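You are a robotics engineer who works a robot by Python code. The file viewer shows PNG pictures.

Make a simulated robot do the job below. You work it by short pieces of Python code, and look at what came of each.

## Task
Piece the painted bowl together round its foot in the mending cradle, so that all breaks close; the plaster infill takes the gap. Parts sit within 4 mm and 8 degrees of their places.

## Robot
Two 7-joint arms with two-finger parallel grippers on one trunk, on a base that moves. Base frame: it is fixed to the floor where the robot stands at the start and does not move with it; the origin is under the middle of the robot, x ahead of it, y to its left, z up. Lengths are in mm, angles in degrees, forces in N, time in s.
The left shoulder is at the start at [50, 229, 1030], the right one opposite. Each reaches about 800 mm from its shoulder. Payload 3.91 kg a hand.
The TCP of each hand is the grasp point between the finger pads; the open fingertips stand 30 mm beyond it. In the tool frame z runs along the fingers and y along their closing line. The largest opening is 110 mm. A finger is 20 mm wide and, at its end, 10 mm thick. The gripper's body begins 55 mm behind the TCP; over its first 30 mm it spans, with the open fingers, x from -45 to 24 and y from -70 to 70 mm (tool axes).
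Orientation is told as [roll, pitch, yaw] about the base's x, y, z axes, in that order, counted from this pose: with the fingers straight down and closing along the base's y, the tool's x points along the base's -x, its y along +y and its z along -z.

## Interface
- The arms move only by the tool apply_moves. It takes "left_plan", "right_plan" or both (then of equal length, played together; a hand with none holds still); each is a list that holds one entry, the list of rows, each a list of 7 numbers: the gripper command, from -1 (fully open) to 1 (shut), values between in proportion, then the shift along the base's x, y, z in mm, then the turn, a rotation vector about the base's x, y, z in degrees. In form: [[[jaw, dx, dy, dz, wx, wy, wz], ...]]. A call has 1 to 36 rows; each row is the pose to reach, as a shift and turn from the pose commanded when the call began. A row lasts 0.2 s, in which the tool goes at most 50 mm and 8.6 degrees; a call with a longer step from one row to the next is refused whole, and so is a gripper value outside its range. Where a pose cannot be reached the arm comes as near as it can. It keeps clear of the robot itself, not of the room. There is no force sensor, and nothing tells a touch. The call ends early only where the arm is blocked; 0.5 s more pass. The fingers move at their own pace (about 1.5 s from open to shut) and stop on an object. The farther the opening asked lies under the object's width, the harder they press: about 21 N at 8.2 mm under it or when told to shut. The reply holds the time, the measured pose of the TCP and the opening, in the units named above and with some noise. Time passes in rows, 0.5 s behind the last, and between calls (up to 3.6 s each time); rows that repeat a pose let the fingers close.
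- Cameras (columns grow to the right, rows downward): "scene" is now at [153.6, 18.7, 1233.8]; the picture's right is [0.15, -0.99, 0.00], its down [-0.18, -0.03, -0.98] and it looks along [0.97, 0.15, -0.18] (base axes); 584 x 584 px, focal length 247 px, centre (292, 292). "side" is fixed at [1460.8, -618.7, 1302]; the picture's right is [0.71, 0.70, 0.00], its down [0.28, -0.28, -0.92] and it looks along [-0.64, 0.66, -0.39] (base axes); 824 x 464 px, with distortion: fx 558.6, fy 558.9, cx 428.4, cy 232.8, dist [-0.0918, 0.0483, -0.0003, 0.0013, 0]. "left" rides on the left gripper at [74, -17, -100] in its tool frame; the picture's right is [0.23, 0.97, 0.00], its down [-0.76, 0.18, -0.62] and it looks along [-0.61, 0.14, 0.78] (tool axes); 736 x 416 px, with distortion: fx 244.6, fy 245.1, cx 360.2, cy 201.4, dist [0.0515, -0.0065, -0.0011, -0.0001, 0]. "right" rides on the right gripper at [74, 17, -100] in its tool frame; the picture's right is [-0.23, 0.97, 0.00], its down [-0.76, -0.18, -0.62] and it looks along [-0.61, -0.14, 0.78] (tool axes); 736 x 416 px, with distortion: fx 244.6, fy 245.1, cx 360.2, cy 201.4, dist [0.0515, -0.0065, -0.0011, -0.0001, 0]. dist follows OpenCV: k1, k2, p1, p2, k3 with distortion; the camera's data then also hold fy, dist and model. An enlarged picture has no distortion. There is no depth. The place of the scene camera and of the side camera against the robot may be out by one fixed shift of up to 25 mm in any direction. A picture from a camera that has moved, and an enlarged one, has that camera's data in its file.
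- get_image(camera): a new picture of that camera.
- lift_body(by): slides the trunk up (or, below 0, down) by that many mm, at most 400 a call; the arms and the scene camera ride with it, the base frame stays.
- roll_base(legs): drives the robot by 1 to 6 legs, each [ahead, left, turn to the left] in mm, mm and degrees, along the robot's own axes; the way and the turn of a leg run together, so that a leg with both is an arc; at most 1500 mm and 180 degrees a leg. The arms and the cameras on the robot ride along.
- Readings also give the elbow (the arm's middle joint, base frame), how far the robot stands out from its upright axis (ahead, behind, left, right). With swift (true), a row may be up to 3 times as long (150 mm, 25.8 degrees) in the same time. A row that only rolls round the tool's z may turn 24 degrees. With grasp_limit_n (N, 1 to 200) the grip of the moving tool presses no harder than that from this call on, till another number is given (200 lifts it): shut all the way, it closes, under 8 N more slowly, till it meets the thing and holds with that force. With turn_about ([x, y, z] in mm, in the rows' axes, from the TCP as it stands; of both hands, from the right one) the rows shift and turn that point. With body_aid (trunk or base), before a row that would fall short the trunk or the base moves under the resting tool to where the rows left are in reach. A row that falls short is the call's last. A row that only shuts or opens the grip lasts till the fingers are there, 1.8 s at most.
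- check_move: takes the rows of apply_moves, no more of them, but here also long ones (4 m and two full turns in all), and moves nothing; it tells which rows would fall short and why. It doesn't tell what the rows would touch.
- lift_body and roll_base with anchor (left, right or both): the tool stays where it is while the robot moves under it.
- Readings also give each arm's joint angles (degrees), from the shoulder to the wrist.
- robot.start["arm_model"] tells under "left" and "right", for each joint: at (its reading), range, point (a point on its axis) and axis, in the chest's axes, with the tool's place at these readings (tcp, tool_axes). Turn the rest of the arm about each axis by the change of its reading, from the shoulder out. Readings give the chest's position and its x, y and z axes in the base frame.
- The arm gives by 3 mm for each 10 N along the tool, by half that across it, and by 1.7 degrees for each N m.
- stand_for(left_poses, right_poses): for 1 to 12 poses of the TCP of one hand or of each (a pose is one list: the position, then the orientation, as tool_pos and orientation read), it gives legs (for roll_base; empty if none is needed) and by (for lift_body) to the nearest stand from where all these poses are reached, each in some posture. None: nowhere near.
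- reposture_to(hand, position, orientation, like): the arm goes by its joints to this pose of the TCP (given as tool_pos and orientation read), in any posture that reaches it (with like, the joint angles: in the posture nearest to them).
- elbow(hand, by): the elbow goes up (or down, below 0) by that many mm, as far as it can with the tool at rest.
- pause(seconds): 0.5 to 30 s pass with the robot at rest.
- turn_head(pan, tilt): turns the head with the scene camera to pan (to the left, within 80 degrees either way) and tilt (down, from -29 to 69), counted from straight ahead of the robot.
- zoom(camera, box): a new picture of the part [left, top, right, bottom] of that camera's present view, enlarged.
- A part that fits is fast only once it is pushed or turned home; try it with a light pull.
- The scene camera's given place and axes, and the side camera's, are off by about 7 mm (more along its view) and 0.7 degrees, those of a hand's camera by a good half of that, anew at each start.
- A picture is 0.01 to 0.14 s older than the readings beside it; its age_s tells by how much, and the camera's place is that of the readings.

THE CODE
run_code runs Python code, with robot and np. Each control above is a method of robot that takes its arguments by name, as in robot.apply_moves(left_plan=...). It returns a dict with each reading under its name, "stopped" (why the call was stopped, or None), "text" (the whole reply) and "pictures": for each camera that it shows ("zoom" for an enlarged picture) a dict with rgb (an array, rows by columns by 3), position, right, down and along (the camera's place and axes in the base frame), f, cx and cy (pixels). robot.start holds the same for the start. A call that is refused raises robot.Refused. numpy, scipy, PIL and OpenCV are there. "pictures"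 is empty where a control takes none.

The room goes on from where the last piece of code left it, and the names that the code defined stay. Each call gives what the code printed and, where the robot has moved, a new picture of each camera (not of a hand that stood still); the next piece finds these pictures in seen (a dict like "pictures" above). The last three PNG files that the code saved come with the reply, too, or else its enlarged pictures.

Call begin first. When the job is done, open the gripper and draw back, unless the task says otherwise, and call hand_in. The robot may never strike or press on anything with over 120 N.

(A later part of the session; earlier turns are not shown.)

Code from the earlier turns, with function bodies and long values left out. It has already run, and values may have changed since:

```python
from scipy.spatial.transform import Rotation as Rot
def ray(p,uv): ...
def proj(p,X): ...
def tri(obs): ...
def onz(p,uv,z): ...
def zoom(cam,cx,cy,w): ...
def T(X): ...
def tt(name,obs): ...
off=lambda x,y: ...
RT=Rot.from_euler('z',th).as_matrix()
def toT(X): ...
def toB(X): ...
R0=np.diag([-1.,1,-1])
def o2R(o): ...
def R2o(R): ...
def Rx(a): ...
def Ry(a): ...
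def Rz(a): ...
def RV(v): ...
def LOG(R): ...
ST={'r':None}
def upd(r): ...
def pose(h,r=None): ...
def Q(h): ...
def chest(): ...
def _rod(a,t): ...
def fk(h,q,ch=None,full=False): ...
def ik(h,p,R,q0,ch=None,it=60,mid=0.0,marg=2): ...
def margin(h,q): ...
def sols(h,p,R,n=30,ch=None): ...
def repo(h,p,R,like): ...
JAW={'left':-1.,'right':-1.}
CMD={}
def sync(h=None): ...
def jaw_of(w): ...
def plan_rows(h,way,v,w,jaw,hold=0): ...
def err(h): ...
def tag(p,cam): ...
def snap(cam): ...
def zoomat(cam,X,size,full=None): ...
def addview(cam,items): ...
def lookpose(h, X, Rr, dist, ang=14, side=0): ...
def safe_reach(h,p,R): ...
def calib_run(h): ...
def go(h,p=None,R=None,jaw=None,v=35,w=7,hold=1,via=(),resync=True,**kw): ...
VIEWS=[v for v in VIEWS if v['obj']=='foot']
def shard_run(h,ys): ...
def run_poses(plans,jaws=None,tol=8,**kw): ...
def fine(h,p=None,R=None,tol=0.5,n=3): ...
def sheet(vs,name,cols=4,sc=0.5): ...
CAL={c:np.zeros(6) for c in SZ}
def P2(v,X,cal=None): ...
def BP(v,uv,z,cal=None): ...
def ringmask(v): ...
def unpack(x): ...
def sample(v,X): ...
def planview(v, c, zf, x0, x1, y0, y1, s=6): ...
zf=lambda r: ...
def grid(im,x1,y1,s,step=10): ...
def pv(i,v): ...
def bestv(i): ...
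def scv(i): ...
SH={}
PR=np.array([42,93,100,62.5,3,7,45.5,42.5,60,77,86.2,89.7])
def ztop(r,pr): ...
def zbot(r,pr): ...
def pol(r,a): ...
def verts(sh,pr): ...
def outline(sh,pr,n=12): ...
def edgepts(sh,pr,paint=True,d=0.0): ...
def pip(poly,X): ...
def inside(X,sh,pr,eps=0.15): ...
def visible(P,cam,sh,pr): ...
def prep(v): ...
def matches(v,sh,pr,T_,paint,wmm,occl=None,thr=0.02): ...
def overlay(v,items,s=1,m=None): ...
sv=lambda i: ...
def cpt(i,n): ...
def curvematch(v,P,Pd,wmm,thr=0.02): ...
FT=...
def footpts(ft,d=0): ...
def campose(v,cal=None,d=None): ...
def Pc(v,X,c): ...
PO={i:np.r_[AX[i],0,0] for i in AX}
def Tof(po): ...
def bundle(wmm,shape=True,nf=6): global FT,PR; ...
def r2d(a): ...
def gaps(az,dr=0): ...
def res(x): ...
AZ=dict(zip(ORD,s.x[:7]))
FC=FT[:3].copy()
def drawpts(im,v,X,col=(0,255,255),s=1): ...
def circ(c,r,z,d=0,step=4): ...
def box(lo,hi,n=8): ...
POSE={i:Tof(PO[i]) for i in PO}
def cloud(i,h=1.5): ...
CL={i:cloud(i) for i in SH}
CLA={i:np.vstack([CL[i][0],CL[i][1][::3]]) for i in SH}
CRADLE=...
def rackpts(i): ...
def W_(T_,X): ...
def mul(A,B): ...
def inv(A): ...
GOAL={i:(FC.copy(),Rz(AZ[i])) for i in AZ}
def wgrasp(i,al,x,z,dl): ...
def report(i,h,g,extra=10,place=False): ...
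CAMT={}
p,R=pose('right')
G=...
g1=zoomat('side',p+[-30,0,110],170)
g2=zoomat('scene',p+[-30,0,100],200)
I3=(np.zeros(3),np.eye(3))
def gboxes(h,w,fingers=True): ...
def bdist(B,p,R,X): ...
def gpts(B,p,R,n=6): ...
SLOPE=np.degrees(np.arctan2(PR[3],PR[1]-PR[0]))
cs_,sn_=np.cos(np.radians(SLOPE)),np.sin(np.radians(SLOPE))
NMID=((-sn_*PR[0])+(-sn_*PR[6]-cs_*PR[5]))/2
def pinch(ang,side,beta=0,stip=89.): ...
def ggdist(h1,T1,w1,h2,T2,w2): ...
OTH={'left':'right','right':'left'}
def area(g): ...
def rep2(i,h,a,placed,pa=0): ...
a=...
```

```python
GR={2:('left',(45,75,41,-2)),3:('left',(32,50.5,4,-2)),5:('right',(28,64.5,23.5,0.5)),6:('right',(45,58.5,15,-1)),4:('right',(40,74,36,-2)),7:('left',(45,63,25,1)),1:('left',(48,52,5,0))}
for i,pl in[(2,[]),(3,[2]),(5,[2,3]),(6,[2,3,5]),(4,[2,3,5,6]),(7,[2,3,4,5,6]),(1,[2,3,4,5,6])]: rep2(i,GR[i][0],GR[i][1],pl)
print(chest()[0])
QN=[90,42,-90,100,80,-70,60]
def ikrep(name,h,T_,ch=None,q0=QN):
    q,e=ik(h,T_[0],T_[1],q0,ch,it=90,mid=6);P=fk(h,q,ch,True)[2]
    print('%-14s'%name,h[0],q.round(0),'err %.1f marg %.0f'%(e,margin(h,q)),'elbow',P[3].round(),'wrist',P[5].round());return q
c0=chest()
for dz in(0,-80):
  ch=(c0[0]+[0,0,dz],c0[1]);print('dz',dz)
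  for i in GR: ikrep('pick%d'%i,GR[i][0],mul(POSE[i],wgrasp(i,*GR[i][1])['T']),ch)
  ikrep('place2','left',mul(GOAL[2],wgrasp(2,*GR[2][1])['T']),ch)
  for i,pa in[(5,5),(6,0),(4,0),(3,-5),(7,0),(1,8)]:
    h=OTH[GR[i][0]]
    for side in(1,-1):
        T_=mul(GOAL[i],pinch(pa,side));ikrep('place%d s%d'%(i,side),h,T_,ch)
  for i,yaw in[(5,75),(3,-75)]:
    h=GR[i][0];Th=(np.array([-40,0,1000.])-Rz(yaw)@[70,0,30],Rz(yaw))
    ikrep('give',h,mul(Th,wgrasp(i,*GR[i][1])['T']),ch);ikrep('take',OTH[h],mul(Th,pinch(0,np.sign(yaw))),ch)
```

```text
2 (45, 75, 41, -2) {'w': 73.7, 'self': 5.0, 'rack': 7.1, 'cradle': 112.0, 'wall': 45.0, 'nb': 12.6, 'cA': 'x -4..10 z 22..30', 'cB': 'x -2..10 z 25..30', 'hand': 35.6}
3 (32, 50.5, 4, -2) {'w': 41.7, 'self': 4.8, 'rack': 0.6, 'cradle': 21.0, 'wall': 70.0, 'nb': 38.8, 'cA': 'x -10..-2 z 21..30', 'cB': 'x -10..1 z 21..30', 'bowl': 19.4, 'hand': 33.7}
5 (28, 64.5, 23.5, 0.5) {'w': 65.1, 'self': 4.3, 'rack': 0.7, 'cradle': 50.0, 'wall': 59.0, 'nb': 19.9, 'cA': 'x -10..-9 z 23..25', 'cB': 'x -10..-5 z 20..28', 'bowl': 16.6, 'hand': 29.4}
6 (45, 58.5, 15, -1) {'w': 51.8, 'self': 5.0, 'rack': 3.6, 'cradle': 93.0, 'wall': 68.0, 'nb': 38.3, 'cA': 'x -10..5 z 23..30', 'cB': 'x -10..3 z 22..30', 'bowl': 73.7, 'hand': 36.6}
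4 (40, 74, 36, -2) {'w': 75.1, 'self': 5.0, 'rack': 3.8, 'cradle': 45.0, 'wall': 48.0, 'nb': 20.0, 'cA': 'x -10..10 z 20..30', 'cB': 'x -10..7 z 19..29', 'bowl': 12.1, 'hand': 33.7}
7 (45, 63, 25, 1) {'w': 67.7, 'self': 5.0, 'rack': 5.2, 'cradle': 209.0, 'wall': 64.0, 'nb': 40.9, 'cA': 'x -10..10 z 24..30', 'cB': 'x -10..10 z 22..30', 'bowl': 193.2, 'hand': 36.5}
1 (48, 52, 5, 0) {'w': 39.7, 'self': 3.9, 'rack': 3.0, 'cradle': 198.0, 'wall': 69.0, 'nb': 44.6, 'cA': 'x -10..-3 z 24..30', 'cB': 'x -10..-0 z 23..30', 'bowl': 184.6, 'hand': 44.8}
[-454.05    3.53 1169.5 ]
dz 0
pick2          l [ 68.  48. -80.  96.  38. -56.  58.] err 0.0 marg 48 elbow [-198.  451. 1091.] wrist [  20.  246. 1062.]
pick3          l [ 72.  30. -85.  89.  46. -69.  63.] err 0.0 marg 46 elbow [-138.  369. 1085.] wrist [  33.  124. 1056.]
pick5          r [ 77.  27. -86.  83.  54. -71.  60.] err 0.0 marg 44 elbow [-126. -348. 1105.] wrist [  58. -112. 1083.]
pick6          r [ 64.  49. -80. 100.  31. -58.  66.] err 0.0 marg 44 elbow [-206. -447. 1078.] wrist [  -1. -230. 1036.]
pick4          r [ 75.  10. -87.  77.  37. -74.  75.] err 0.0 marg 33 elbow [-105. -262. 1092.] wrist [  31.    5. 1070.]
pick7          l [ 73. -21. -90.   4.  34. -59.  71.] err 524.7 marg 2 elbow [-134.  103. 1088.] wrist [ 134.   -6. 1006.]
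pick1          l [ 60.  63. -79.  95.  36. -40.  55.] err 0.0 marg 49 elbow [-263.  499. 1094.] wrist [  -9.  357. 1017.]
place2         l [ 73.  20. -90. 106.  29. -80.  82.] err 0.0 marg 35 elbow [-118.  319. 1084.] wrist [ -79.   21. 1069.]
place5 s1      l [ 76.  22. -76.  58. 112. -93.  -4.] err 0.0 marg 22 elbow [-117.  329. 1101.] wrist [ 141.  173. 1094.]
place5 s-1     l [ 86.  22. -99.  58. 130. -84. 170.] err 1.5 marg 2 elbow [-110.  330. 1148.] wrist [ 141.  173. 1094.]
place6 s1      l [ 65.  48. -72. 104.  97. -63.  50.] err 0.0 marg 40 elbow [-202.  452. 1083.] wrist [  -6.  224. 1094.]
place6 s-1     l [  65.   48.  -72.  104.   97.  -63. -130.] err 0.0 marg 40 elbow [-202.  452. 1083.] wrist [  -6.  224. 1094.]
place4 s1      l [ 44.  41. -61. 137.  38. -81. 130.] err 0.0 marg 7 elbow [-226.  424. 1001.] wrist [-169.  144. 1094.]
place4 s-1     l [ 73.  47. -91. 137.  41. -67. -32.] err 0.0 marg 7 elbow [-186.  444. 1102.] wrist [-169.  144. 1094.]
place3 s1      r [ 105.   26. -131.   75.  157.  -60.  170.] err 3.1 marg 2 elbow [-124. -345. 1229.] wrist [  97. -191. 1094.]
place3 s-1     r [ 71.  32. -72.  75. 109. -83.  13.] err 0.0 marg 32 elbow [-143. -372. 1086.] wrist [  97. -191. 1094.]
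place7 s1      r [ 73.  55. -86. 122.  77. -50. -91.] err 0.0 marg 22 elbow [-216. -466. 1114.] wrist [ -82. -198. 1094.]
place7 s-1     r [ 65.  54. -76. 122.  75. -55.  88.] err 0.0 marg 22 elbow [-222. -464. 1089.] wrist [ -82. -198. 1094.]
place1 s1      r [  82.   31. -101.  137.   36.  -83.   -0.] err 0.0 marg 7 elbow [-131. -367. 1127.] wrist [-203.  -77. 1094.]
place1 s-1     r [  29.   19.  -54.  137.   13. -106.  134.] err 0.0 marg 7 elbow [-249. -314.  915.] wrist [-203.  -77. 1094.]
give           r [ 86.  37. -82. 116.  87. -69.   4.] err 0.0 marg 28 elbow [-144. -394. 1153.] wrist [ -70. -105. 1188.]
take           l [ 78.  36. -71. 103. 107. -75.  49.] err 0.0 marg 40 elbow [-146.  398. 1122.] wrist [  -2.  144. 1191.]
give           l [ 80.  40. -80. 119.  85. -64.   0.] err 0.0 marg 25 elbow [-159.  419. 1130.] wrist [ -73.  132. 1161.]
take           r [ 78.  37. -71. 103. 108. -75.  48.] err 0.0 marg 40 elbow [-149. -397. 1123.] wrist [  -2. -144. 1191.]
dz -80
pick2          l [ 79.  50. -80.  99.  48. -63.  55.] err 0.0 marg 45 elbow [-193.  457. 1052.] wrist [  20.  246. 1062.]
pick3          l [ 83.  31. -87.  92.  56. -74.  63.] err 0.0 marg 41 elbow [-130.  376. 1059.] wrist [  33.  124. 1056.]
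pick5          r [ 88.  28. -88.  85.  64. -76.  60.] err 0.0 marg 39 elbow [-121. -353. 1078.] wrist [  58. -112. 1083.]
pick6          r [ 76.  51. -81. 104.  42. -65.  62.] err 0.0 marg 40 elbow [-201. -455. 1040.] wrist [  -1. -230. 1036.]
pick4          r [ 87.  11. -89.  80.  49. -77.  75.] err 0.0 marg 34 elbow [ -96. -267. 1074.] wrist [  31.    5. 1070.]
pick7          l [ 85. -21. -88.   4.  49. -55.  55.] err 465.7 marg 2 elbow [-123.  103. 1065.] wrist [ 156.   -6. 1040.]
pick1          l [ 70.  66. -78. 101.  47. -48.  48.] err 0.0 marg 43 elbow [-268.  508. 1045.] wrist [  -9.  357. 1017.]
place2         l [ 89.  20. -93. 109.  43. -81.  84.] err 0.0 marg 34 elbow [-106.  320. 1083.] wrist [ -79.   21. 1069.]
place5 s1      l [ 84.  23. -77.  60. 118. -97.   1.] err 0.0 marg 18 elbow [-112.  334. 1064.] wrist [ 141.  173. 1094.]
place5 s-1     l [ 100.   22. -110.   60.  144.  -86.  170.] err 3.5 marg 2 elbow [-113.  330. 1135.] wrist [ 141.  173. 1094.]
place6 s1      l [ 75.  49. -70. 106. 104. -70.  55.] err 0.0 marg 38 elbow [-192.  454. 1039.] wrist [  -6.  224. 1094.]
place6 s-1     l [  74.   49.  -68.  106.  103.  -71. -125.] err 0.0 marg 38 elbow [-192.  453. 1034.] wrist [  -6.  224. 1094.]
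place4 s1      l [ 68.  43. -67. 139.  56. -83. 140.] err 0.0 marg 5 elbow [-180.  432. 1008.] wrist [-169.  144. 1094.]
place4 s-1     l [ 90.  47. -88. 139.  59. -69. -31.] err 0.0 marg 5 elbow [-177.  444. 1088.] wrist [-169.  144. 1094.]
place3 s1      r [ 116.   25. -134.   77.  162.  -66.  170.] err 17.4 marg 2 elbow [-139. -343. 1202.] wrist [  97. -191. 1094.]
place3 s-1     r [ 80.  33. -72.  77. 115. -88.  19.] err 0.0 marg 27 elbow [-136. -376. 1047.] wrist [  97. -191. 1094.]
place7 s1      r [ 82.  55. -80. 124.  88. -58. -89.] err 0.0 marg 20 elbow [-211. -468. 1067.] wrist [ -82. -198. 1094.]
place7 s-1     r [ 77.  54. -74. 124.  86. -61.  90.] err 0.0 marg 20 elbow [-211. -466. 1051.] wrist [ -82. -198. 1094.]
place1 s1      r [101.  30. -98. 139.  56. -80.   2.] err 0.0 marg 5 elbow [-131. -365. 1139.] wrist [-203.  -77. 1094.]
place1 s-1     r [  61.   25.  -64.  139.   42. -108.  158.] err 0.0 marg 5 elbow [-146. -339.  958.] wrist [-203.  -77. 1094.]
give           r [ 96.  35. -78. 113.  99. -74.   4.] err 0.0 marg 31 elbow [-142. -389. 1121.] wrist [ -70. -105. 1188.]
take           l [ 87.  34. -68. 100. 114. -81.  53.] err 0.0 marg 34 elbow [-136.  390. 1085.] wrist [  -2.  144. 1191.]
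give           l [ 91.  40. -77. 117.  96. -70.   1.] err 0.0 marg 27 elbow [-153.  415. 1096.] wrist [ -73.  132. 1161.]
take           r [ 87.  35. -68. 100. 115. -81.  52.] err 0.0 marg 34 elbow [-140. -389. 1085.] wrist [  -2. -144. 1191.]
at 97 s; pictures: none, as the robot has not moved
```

```python
def tag(p,cam):
    p=dict(p);p['cam']=cam
    p['t']=toT(p['position']);p['R']=RT.T@np.stack([p['right'],p['down'],p['along']],1)
    p['hands']={h:pose(h) for h in('left','right')};p['open']={h:ST['r'][h+'_opening'] for h in('left','right')}
    p['arms']={h:fk(h,Q(h),None,True)[2] for h in('left','right')}
    return p
def raybox(o,X,lo,hi):
    d=X-o
    with np.errstate(divide='ignore',invalid='ignore'):
        a=(lo-o)/d;b=(hi-o)/d
    t0=np.minimum(a,b).max(1);t1=np.maximum(a,b).min(1);return (t0<t1)&(t1>0)&(t0<1)
def occ_hands(v,W):
    t,_=campose(v);o=np.zeros(len(W),bool)
    for h in('left','right'):
        p,R=v['hands'][h];B=gboxes(h,v['open'][h])
        if v['cam']==h: B=B[:6]+[(np.array([-25,-70,-102.]),np.array([24,70,-55.]),I3)]
        for k,(lo,hi,T_) in enumerate(B):
            pp,RR=mul((p,R),T_);m=1.5 if k<6 else 0.5
            o|=raybox((t-pp)@RR,(W-pp)@RR,lo-m,hi+m)
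        if v['cam']!=h:
            a,b=v['arms'][h][3],v['arms'][h][5]
            for u in np.linspace(0,1,9):
                c=a+(b-a)*u;d=W-t;s_=np.clip(((c-t)@d.T)/(d*d).sum(1),0,1);o|=np.linalg.norm(t+d*s_[:,None]-c,axis=1)<60-15*u
    return o
def occ_scene(v,W,skip,poses):
    t,_=campose(v);d=t-W;d/=np.linalg.norm(d,axis=1,keepdims=True)
    st=np.r_[np.arange(0.5,10,0.7),np.arange(10,240,2.5)];X=(W[:,None]+d[:,None]*st[None,:,None]).reshape(-1,3)
    r=np.hypot(X[:,0]-FC[0],X[:,1]-FC[1]);o=(r<90.5)&(X[:,2]<904.8)&(X[:,2]<864.2+np.maximum(r-47.8,0)*1.3)
    if skip!='foot':
        m=(r<38)&(X[:,2]<FC[2]-.1)
        if m.any(): o[m]|=pip(FT[3:17].reshape(7,2),((X[m]-POSEF[0])@POSEF[1])[:,:2])
    for j,(p,R) in poses.items():
        if j==skip: continue
        m=np.linalg.norm(X-(p+R@[68,0,28]),axis=1)<75
        if m.any(): o[m]|=inside((X[m]-p)@R,SH[j],PR,0.0)
    return o.reshape(len(W),-1).any(1)
POSEF=(FC.copy(),np.eye(3))
def footloc(d=0): return footpts(np.r_[0,0,0,FT[3:]],d)
CEN=np.array([69,0,30.])
def bump(T_,x,c=CEN):
    p,R=T_;cw=p+R@c;R2=RV(x[3:])@R;return cw+x[:3]-R2@c,R2
def track(views,objs,ws=(3,2,1.2),sig=(3,3),fixed=(),foot=True,footsig=0.05,vs=1.0,verbose=True):
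    """objs: {id:pose} to be fitted; fixed: ids kept at POSE and used to steady the cameras"""
    global POSEF
    ids=list(objs);T0=dict(objs);nv=len(views);x=np.zeros(6*len(ids)+6*nv+3);F0=POSEF
    sg=lambda i:sig[i] if isinstance(sig,dict) else sig
    pri=np.concatenate([np.repeat(sg(i),3) for i in ids]+[vs*np.repeat((.5,.1) if v['cam'] in('left','right') else(.5,.04) if v['cam']=='scene' else(.3,.02),3) for v in views]+[[footsig,footsig,footsig*2]])
    def state(x):
        Ts={i:bump(T0[i],x[6*k:6*k+6]) for k,i in enumerate(ids)}
        return Ts,(F0[0]+[x[-3],x[-2],0],Rz(x[-1])@F0[1])
    LP={i:edgepts(SH[i],PR,i!=4)[0] for i in list(ids)+list(fixed)};LP['foot']=footloc();o=6*len(ids)
    for w in ws:
        Ts,TF=state(x);allp=dict(POSE);allp.update(Ts);Ms=[]
        for k,v in enumerate(views):
            v['d']=x[o+6*k:o+6*k+6].copy();Ms.append([])
            for i in list(ids)+list(fixed):
                c=W_(allp[i],CEN[None]);t,Rc=campose(v)
                if (c[0]-t)@Rc[:,2]<20: continue
                m=matches(v,SH[i],PR,allp[i],i!=4,w if i in ids else min(w,1.5),lambda v,W:occ_hands(v,W)|occ_scene(v,W,i,allp))
                if m is not None:
                    # edges that face a close neighbour are ambiguous in wide searches
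                    Ms[-1].append((i,m))
            if foot:
                Wf=W_(TF,LP['foot']);t,Rc=campose(v)
                if (Wf[0]-t)@Rc[:,2]>20:
                    m=curvematch(v,Wf,W_(TF,footloc(.02)),min(w,1.6))
                    if m is not None:
                        ok=~(occ_hands(v,Wf)|occ_scene(v,Wf,'foot',allp))[m['idx']]
                        if ok.any(): Ms[-1].append(('foot',{a:b[ok] for a,b in m.items()}))
        def errs(x):
            Ts,TF=state(x);Wd={i:W_(Ts[i] if i in Ts else TF if i=='foot' else POSE[i],LP[i]) for i in LP};out=[]
            for k,v in enumerate(views):
                c=CAL[v['cam']]+x[o+6*k:o+6*k+6];t=v['t']+v['R']@c[:3];R=v['R']@RV(c[3:])
                for i,m in Ms[k]:
                    q=(Wd[i][m['idx']]-t)@R;uv=q[:,:2]/q[:,2:]*v['f']+[v['cx']-.5,v['cy']-.5]
                    out.append(((uv-m['tgt'])*m['nr']).sum(1)/m['sc'])
            return out
        wt=np.concatenate([m['w'] for M in Ms for i,m in M])
        for it in range(5):
            e=np.concatenate(errs(x));J=np.stack([(np.concatenate(errs(x+1e-3*np.eye(len(x))[j]))-e)/1e-3 for j in range(len(x))],1) if it in(0,2) else J
            c_=max(0.3,w/3/(1+it));ww=wt**2/(1+(e/c_)**2)/0.4**2
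            A=J.T@(J*ww[:,None])+np.diag(1/pri**2);x=x-np.linalg.solve(A,J.T@(ww*e)+x/pri**2)
    Ts,TF=state(x);es=errs(x);sd=np.sqrt(np.diag(np.linalg.inv(A)));n=0
    for k,v in enumerate(views):
        v['d']=x[o+6*k:o+6*k+6].copy();s_=''
        for i,m in Ms[k]: s_+=' %s:%d/%d'%(i,(np.abs(es[n])<.35).sum(),len(es[n]));n+=1
        if verbose: print('  ',v['cam'],v['d'],s_)
    if verbose:
        for k,i in enumerate(ids): print(' obj',i,'moved',x[6*k:6*k+6],'sd',sd[6*k:6*k+6])
        if footsig>0.1: print(' foot moved',x[-3:],sd[-3:])
    if footsig>0.1: track.foot=TF
    return Ts
def show(views,Ts,name='a.png',cols=2,sc=1):
    sheet([overlay(v,[(SH[i],T_) for i,T_ in Ts.items()]) for v in views],name,cols,sc)
def cen(T_): return W_(T_,CEN[None])[0]
def back(T_,d): return T_[0]-T_[1][:,2]*d,T_[1]
def up(T_,d): return T_[0]+[0,0,d],T_[1]
def chk(h,way):
    sync(h);rows=plan_rows(h,way,60,15,None);p0,Rc=CMD[h]
    r=robot.check_move(**{h+'_plan':[[[JAW[h]]+(RT@(p-p0)).tolist()+(RT@LOG(R@Rc.T)).tolist() for p,R in rows]]});print(r['text'][:600])
PARK={'left':(np.array([-50,300,1090.]),Ry(-25)@R0),'right':(np.array([-50,-300,1090.]),Ry(-25)@R0)}
go('right',*PARK['right'],jaw=-1)
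i=2;h='left';g=wgrasp(i,*GR[i][1]);Tg=mul(POSE[i],g['T'])
chk(h,[back(Tg,60),Tg])
go(h,*back(Tg,60),jaw=jaw_of(g['w']+14));go(h,*back(Tg,22),v=10);print(fine(h,*back(Tg,22)),ST['r'][h+'_opening'])
vs=[zoomat(h,cen(POSE[i]),130),zoomat('scene',cen(POSE[i]),150),zoomat('side',cen(POSE[i]),150)]
Ts=track(vs,{i:POSE[i]},sig=(1.5,0.2),foot=False);show(vs,Ts)
```

```text
every row is in reach
(array([-0.6 ,  0.1 ,  0.24]), array([ 0.11, -0.06, -0.09])) 87.8
   left [-0.07 -0.44 -0.37  0.06 -0.02 -0.  ]  2:132/132
   scene [-0.09 -0.16 -0.06  0.01 -0.01  0.  ]  2:52/52
   side [ 0.1  -0.08 -0.02  0.01  0.01 -0.  ]  2:111/115
 obj 2 moved [ 0.3   0.26  0.1   0.01  0.02 -0.02] sd [0.34 0.43 0.36 0.1  0.09 0.11]
at 104 s; pictures: scene, right, left, side, a.png
```

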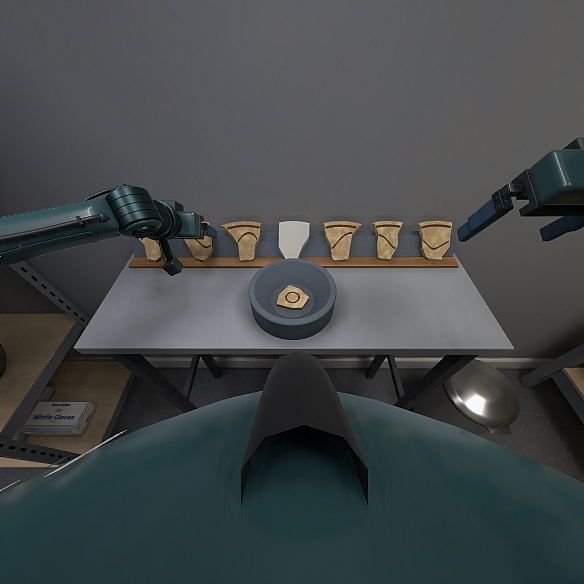

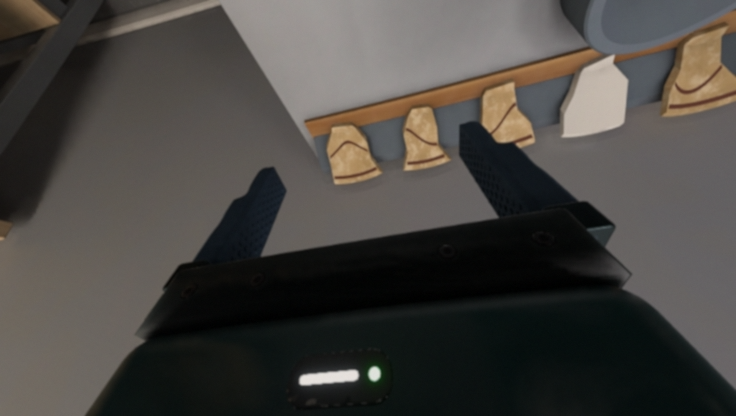

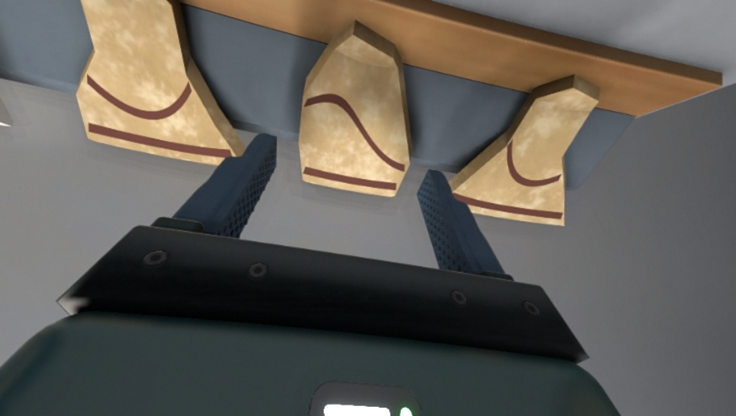

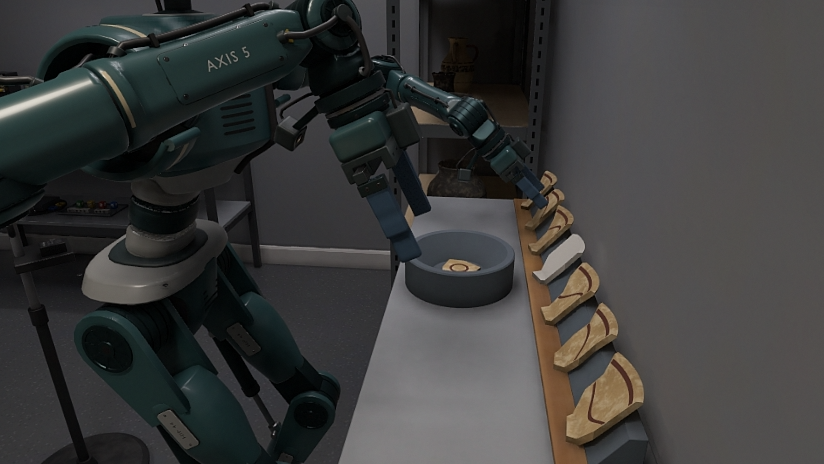

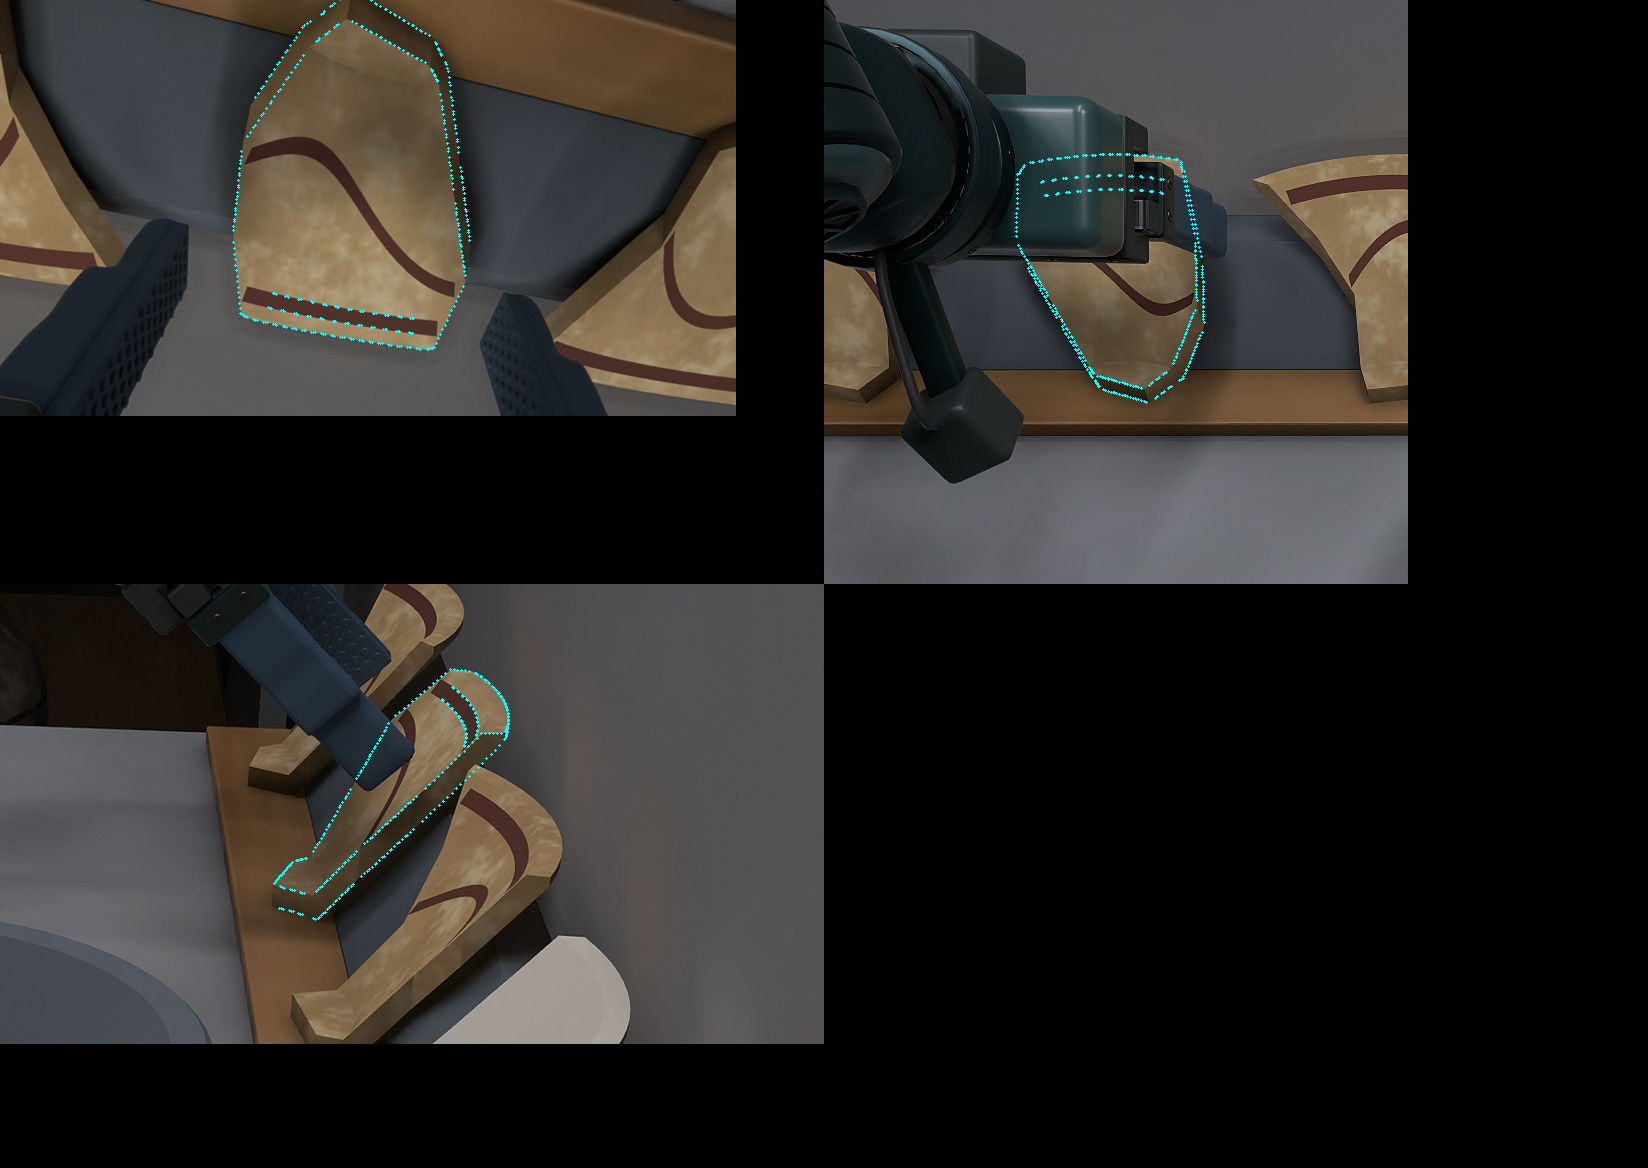

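```python
def fingers_pts(v,h):
    w=v['open'][h]/2;return W_(v['hands'][h],np.vstack([box([-10,w,10],[10,w+10,30],2),box([-10,-w-10,10],[10,-w,30],2)]))
go(h,*Tg,v=4);print(fine(h,*Tg))
vs=[zoomat(h,cen(POSE[i]),140),zoomat('scene',cen(POSE[i]),150),zoomat('side',cen(POSE[i]),150)]
Ts=track(vs,{i:POSE[i]},sig=(1.5,0.2),foot=False)
sheet([drawpts(v['rgb'].copy(),v,fingers_pts(v,h)) for v in vs],'a.png',2,1)
```

```text
(array([-0.76,  0.09,  0.69]), array([0.12, 0.04, 0.01]))
   left [-0.01  0.16 -0.43 -0.01 -0.02  0.01]  2:136/136
   scene [-0.07 -0.03 -0.    0.   -0.    0.  ]  2:47/48
   side [ 0.12  0.08 -0.01 -0.01  0.01  0.  ]  2:102/104
 obj 2 moved [ 0.41  0.37 -0.38 -0.03  0.02 -0.  ] sd [0.34 0.42 0.36 0.1  0.09 0.11]
at 107 s; pictures: scene, left, side, a.png
```

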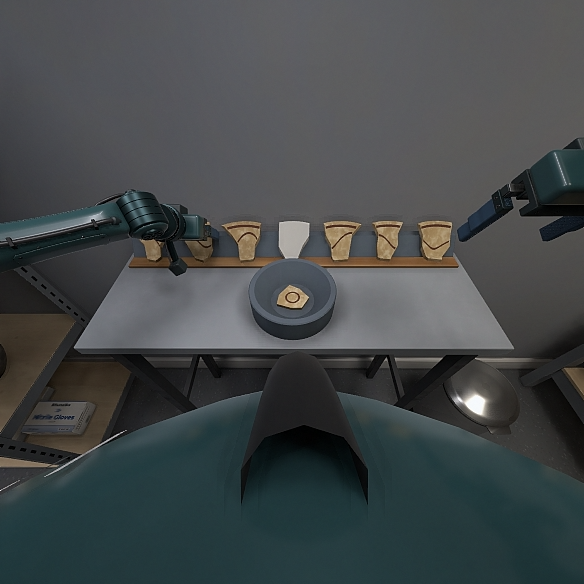

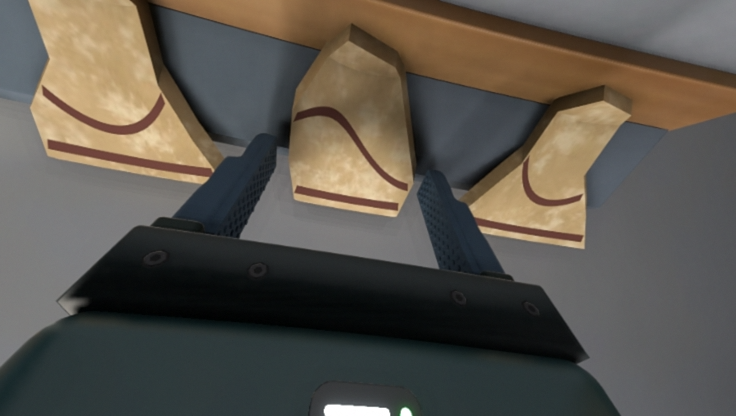

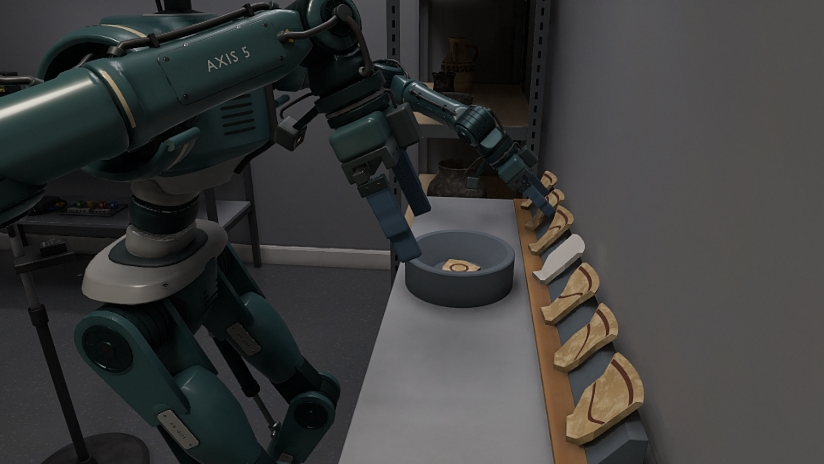

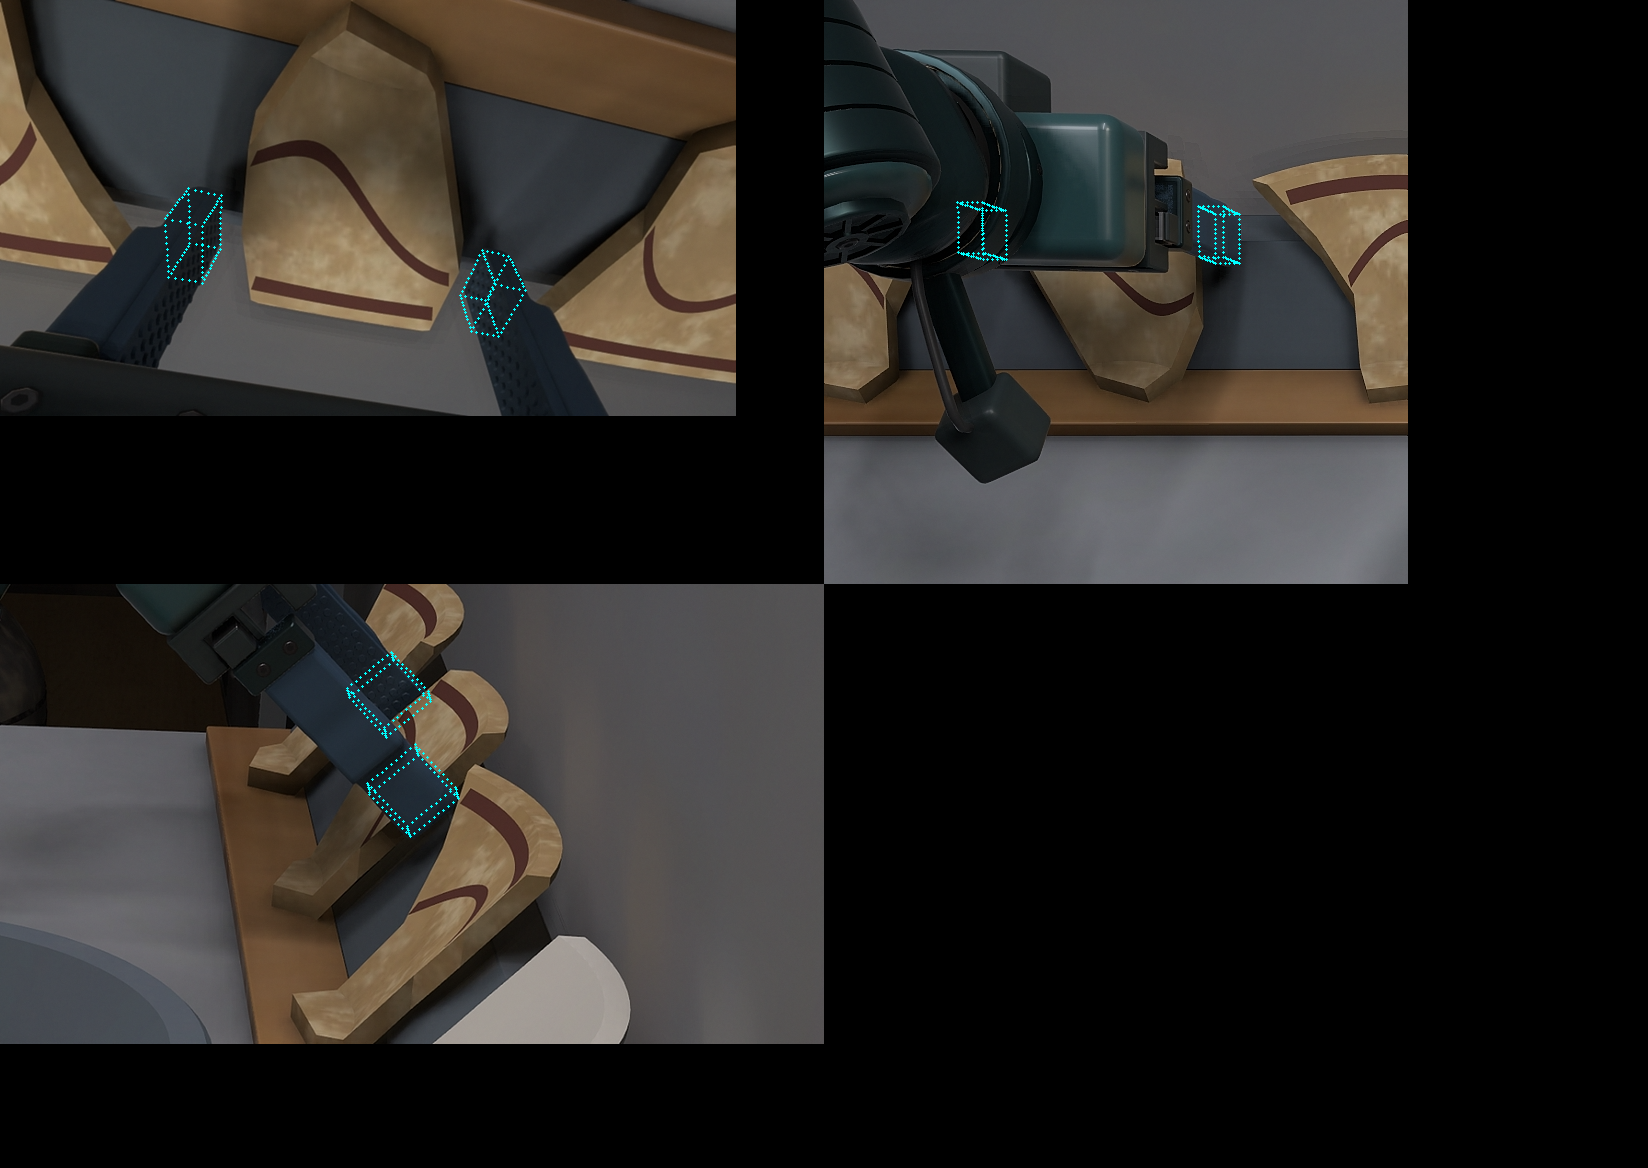

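```python
def grip(h,jaw,n=3,**kw):
    r=run_poses({h:[CMD[h]]*n},{h:jaw},**kw);return r[h+'_opening']
def look(i,T_,cams,size=None):
    return [zoomat(c,cen(T_),size or(135 if c in('left','right') else 150)) for c in cams]
print(grip(h,1,n=5,grasp_limit_n=6));print(grip(h,1,n=3,grasp_limit_n=18))
HELD={}
HELD[h]=(i,mul(inv(pose(h)),POSE[i]))
def held(h): return mul(pose(h),HELD[h][1])
def measure(h,cams,name='a.png',sig=(3,3),**kw):
    i=HELD[h][0];T_=held(h);POSE[i]=T_;vs=look(i,T_,cams)
    Ts=track(vs,{i:T_},sig=sig,**kw);POSE[i]=Ts[i]
    ps=[v['hands'][h] for v in vs];ph=(np.mean([p[0] for p in ps],0),Rot.from_matrix([p[1] for p in ps]).mean().as_matrix())
    HELD[h]=(i,mul(inv(ph),Ts[i]))
    if name: show(vs,Ts,name)
    return vs
go(h,CMD[h][0]+[-2,0,5],v=2,resync=False);print(ST['r'][h+'_opening'])
vs=measure(h,[h,'scene','side'],foot=False)
```

```text
73.4
73.5
73.5
   left [-0.18 -0.38 -0.57  0.04 -0.04  0.01]  2:125/125
   scene [-0.26 -0.14 -0.09  0.01 -0.02  0.  ]  2:46/47
   side [ 0.19 -0.03 -0.01  0.    0.02  0.  ]  2:100/103
 obj 2 moved [-0.16  0.09  0.97 -0.12  0.18  0.12] sd [0.35 0.44 0.37 0.12 0.1  0.14]
at 111 s; pictures: scene, left, side, a.png
```

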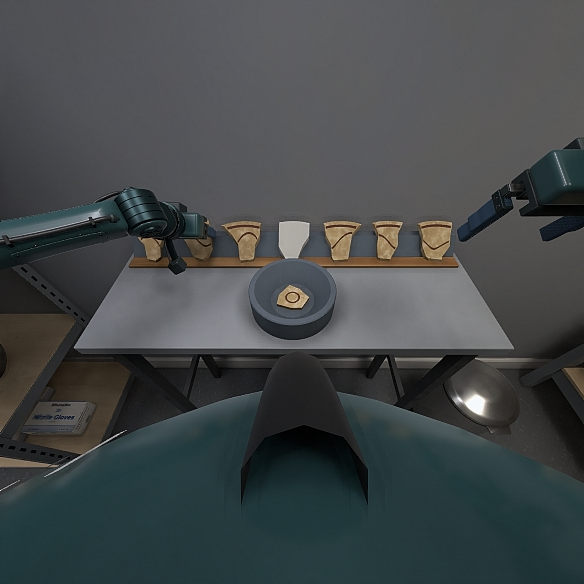

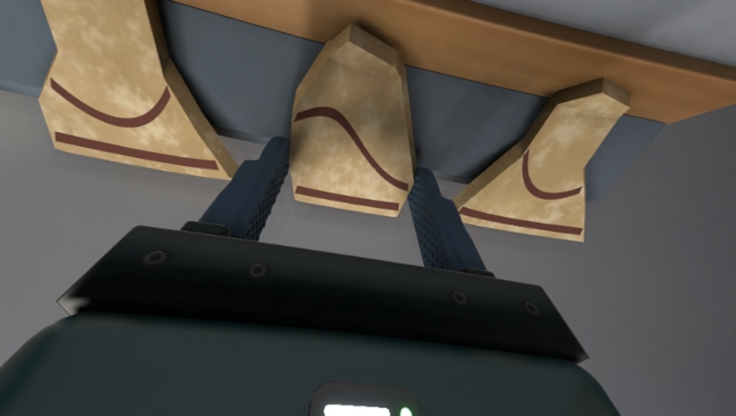

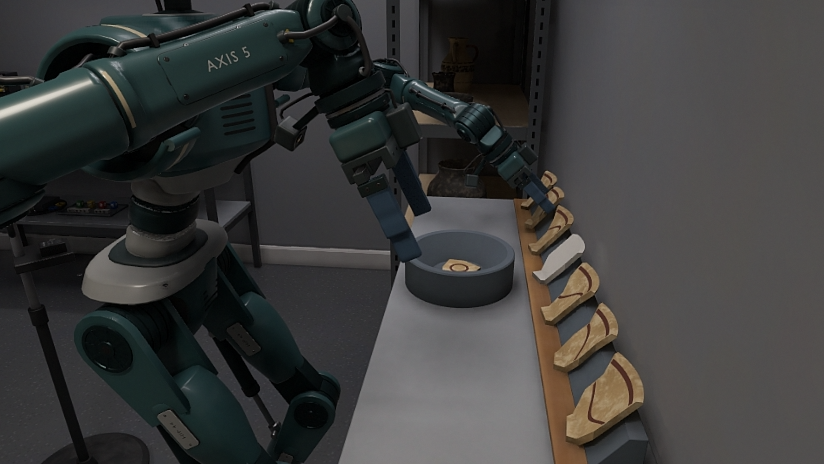

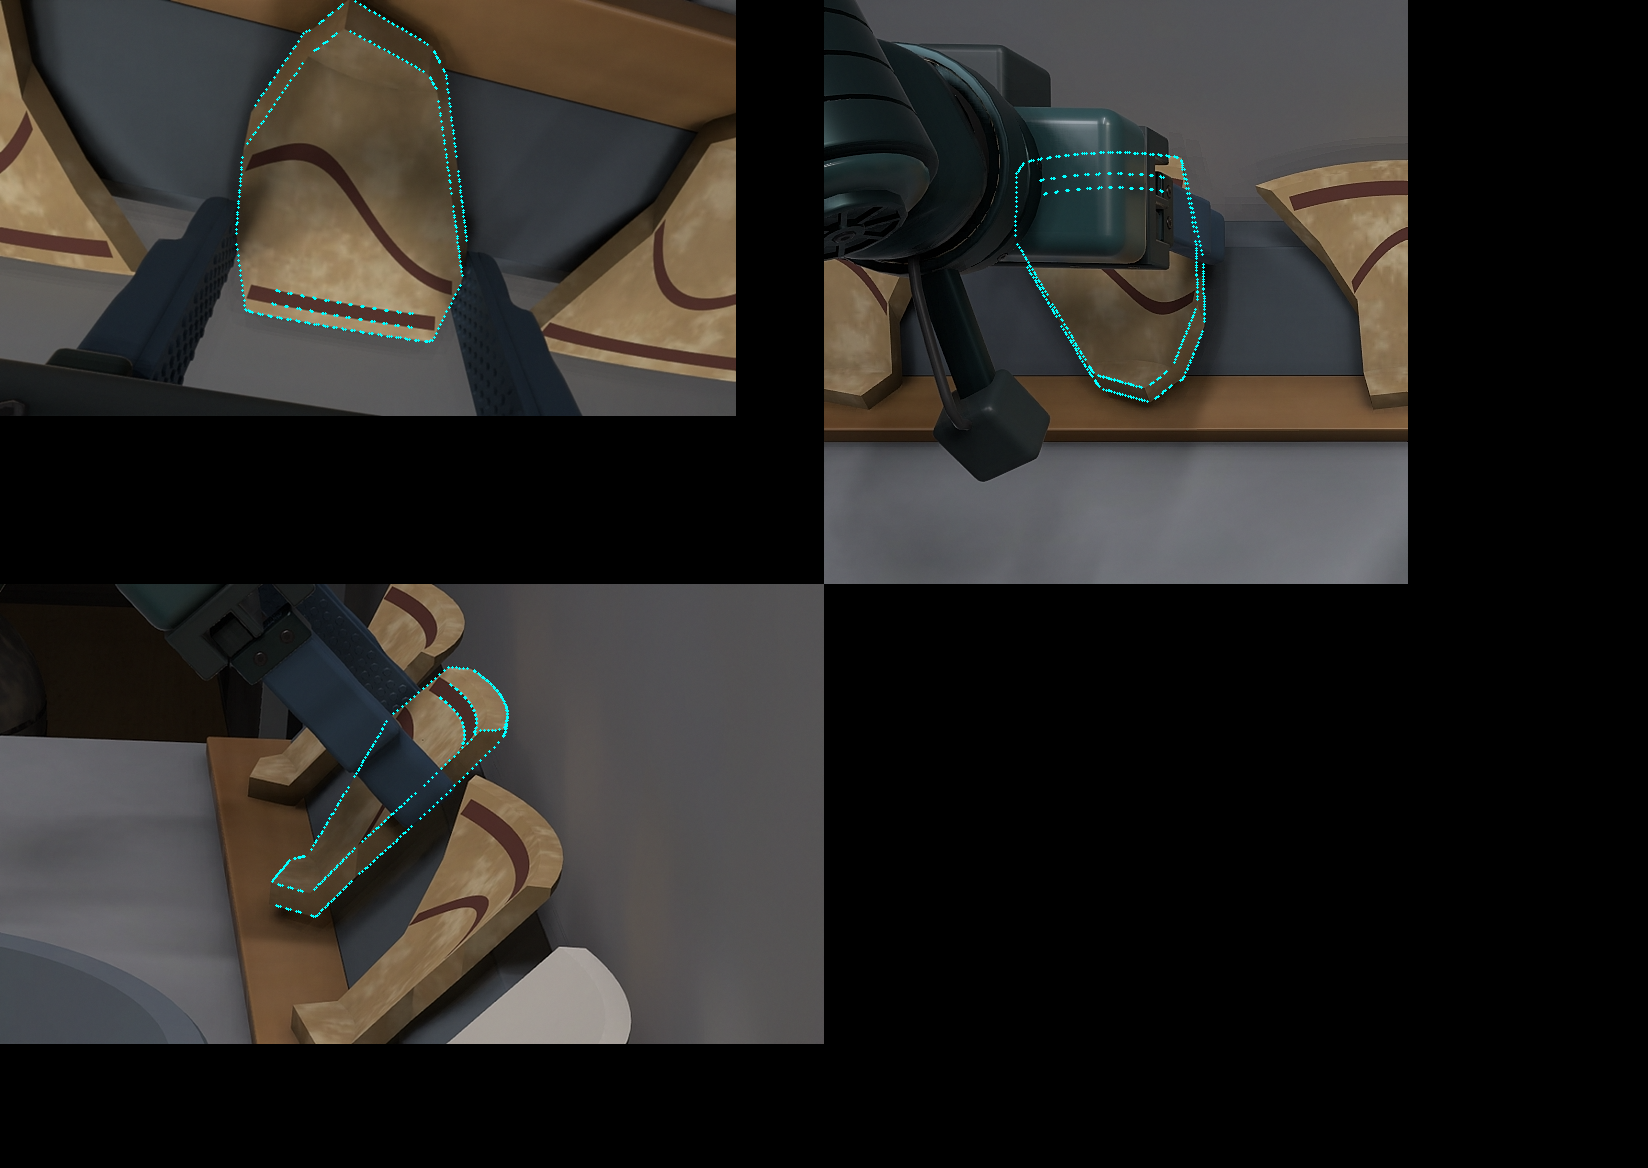

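```python
def tool_for(h,T_): return mul(T_,inv(HELD[h][1]))
def offs(i,dr=0,dz=0,dt=0,T_=None):
    p,R=T_ or GOAL[i];return p+R@[dr,dt,dz],R
def resid(i,T_=None):
    T_=T_ or POSE[i];G=GOAL[i];return (G[1].T@(cen(T_)-cen(G))).round(2),(G[1].T@LOG(T_[1]@G[1].T)).round(2)
p,R=CMD[h]
go(h,p+[-25,0,30],R,v=10,hold=0);go(h,p+[-60,0,85],R,v=20,hold=0)
go(h,*tool_for(h,offs(i,3,75)),v=25);go(h,*tool_for(h,offs(i,4,14)),v=12);print(fine(h,*tool_for(h,offs(i,4,14))),ST['r'][h+'_opening'])
POSE[i]=held(h)
Rl=Rz(50)@Ry(-25)@R0;pl=lookpose('right',FC+[55,0,15],Rl,290,18);print(pl,ggdist('right',(pl,Rl),110,'left',pose('left'),74))
def lookc(cams,X,size): return [zoomat(c,X,size) for c in cams]
def measure(h,cams,name='a.png',sig=(3,3),X=None,size=None,**kw):
    i=HELD[h][0];T_=held(h);POSE[i]=T_;vs=look(i,T_,cams,size) if X is None else lookc(cams,X,size)
    Ts=track(vs,{i:T_},sig=sig,**kw);POSE[i]=Ts[i]
    ps=[v['hands'][h] for v in vs];ph=(np.mean([p[0] for p in ps],0),Rot.from_matrix([p[1] for p in ps]).mean().as_matrix())
    HELD[h]=(i,mul(inv(ph),Ts[i]))
    if name: show(vs,Ts,name)
    return vs
vs=measure(h,[h,'scene','side'],X=FC+[45,0,25],size=170);print(resid(i))
```

```text
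(array([ 0.15, -0.37,  0.18]), array([0.05, 0.03, 0.19])) 0.0
[  11.57  -73.55 1040.47] -8.587672097986072
   left [-0.58 -0.15  0.1   0.01 -0.04 -0.04]  2:6/14 foot:8/8
   scene [-0.03  0.02  0.01 -0.   -0.   -0.  ]  2:7/19 foot:19/19
   side [ 0.11  0.06 -0.01 -0.    0.01 -0.  ]  2:16/29 foot:65/74
 obj 2 moved [ 0.89 -0.59  1.18  2.12 -3.07 -5.35] sd [0.27 0.29 0.22 0.46 0.54 0.49]
(array([ 5.14, -0.75, 15.35]), array([ 2.51, -2.76, -5.16]))
at 119 s; pictures: scene, left, side, a.png
```

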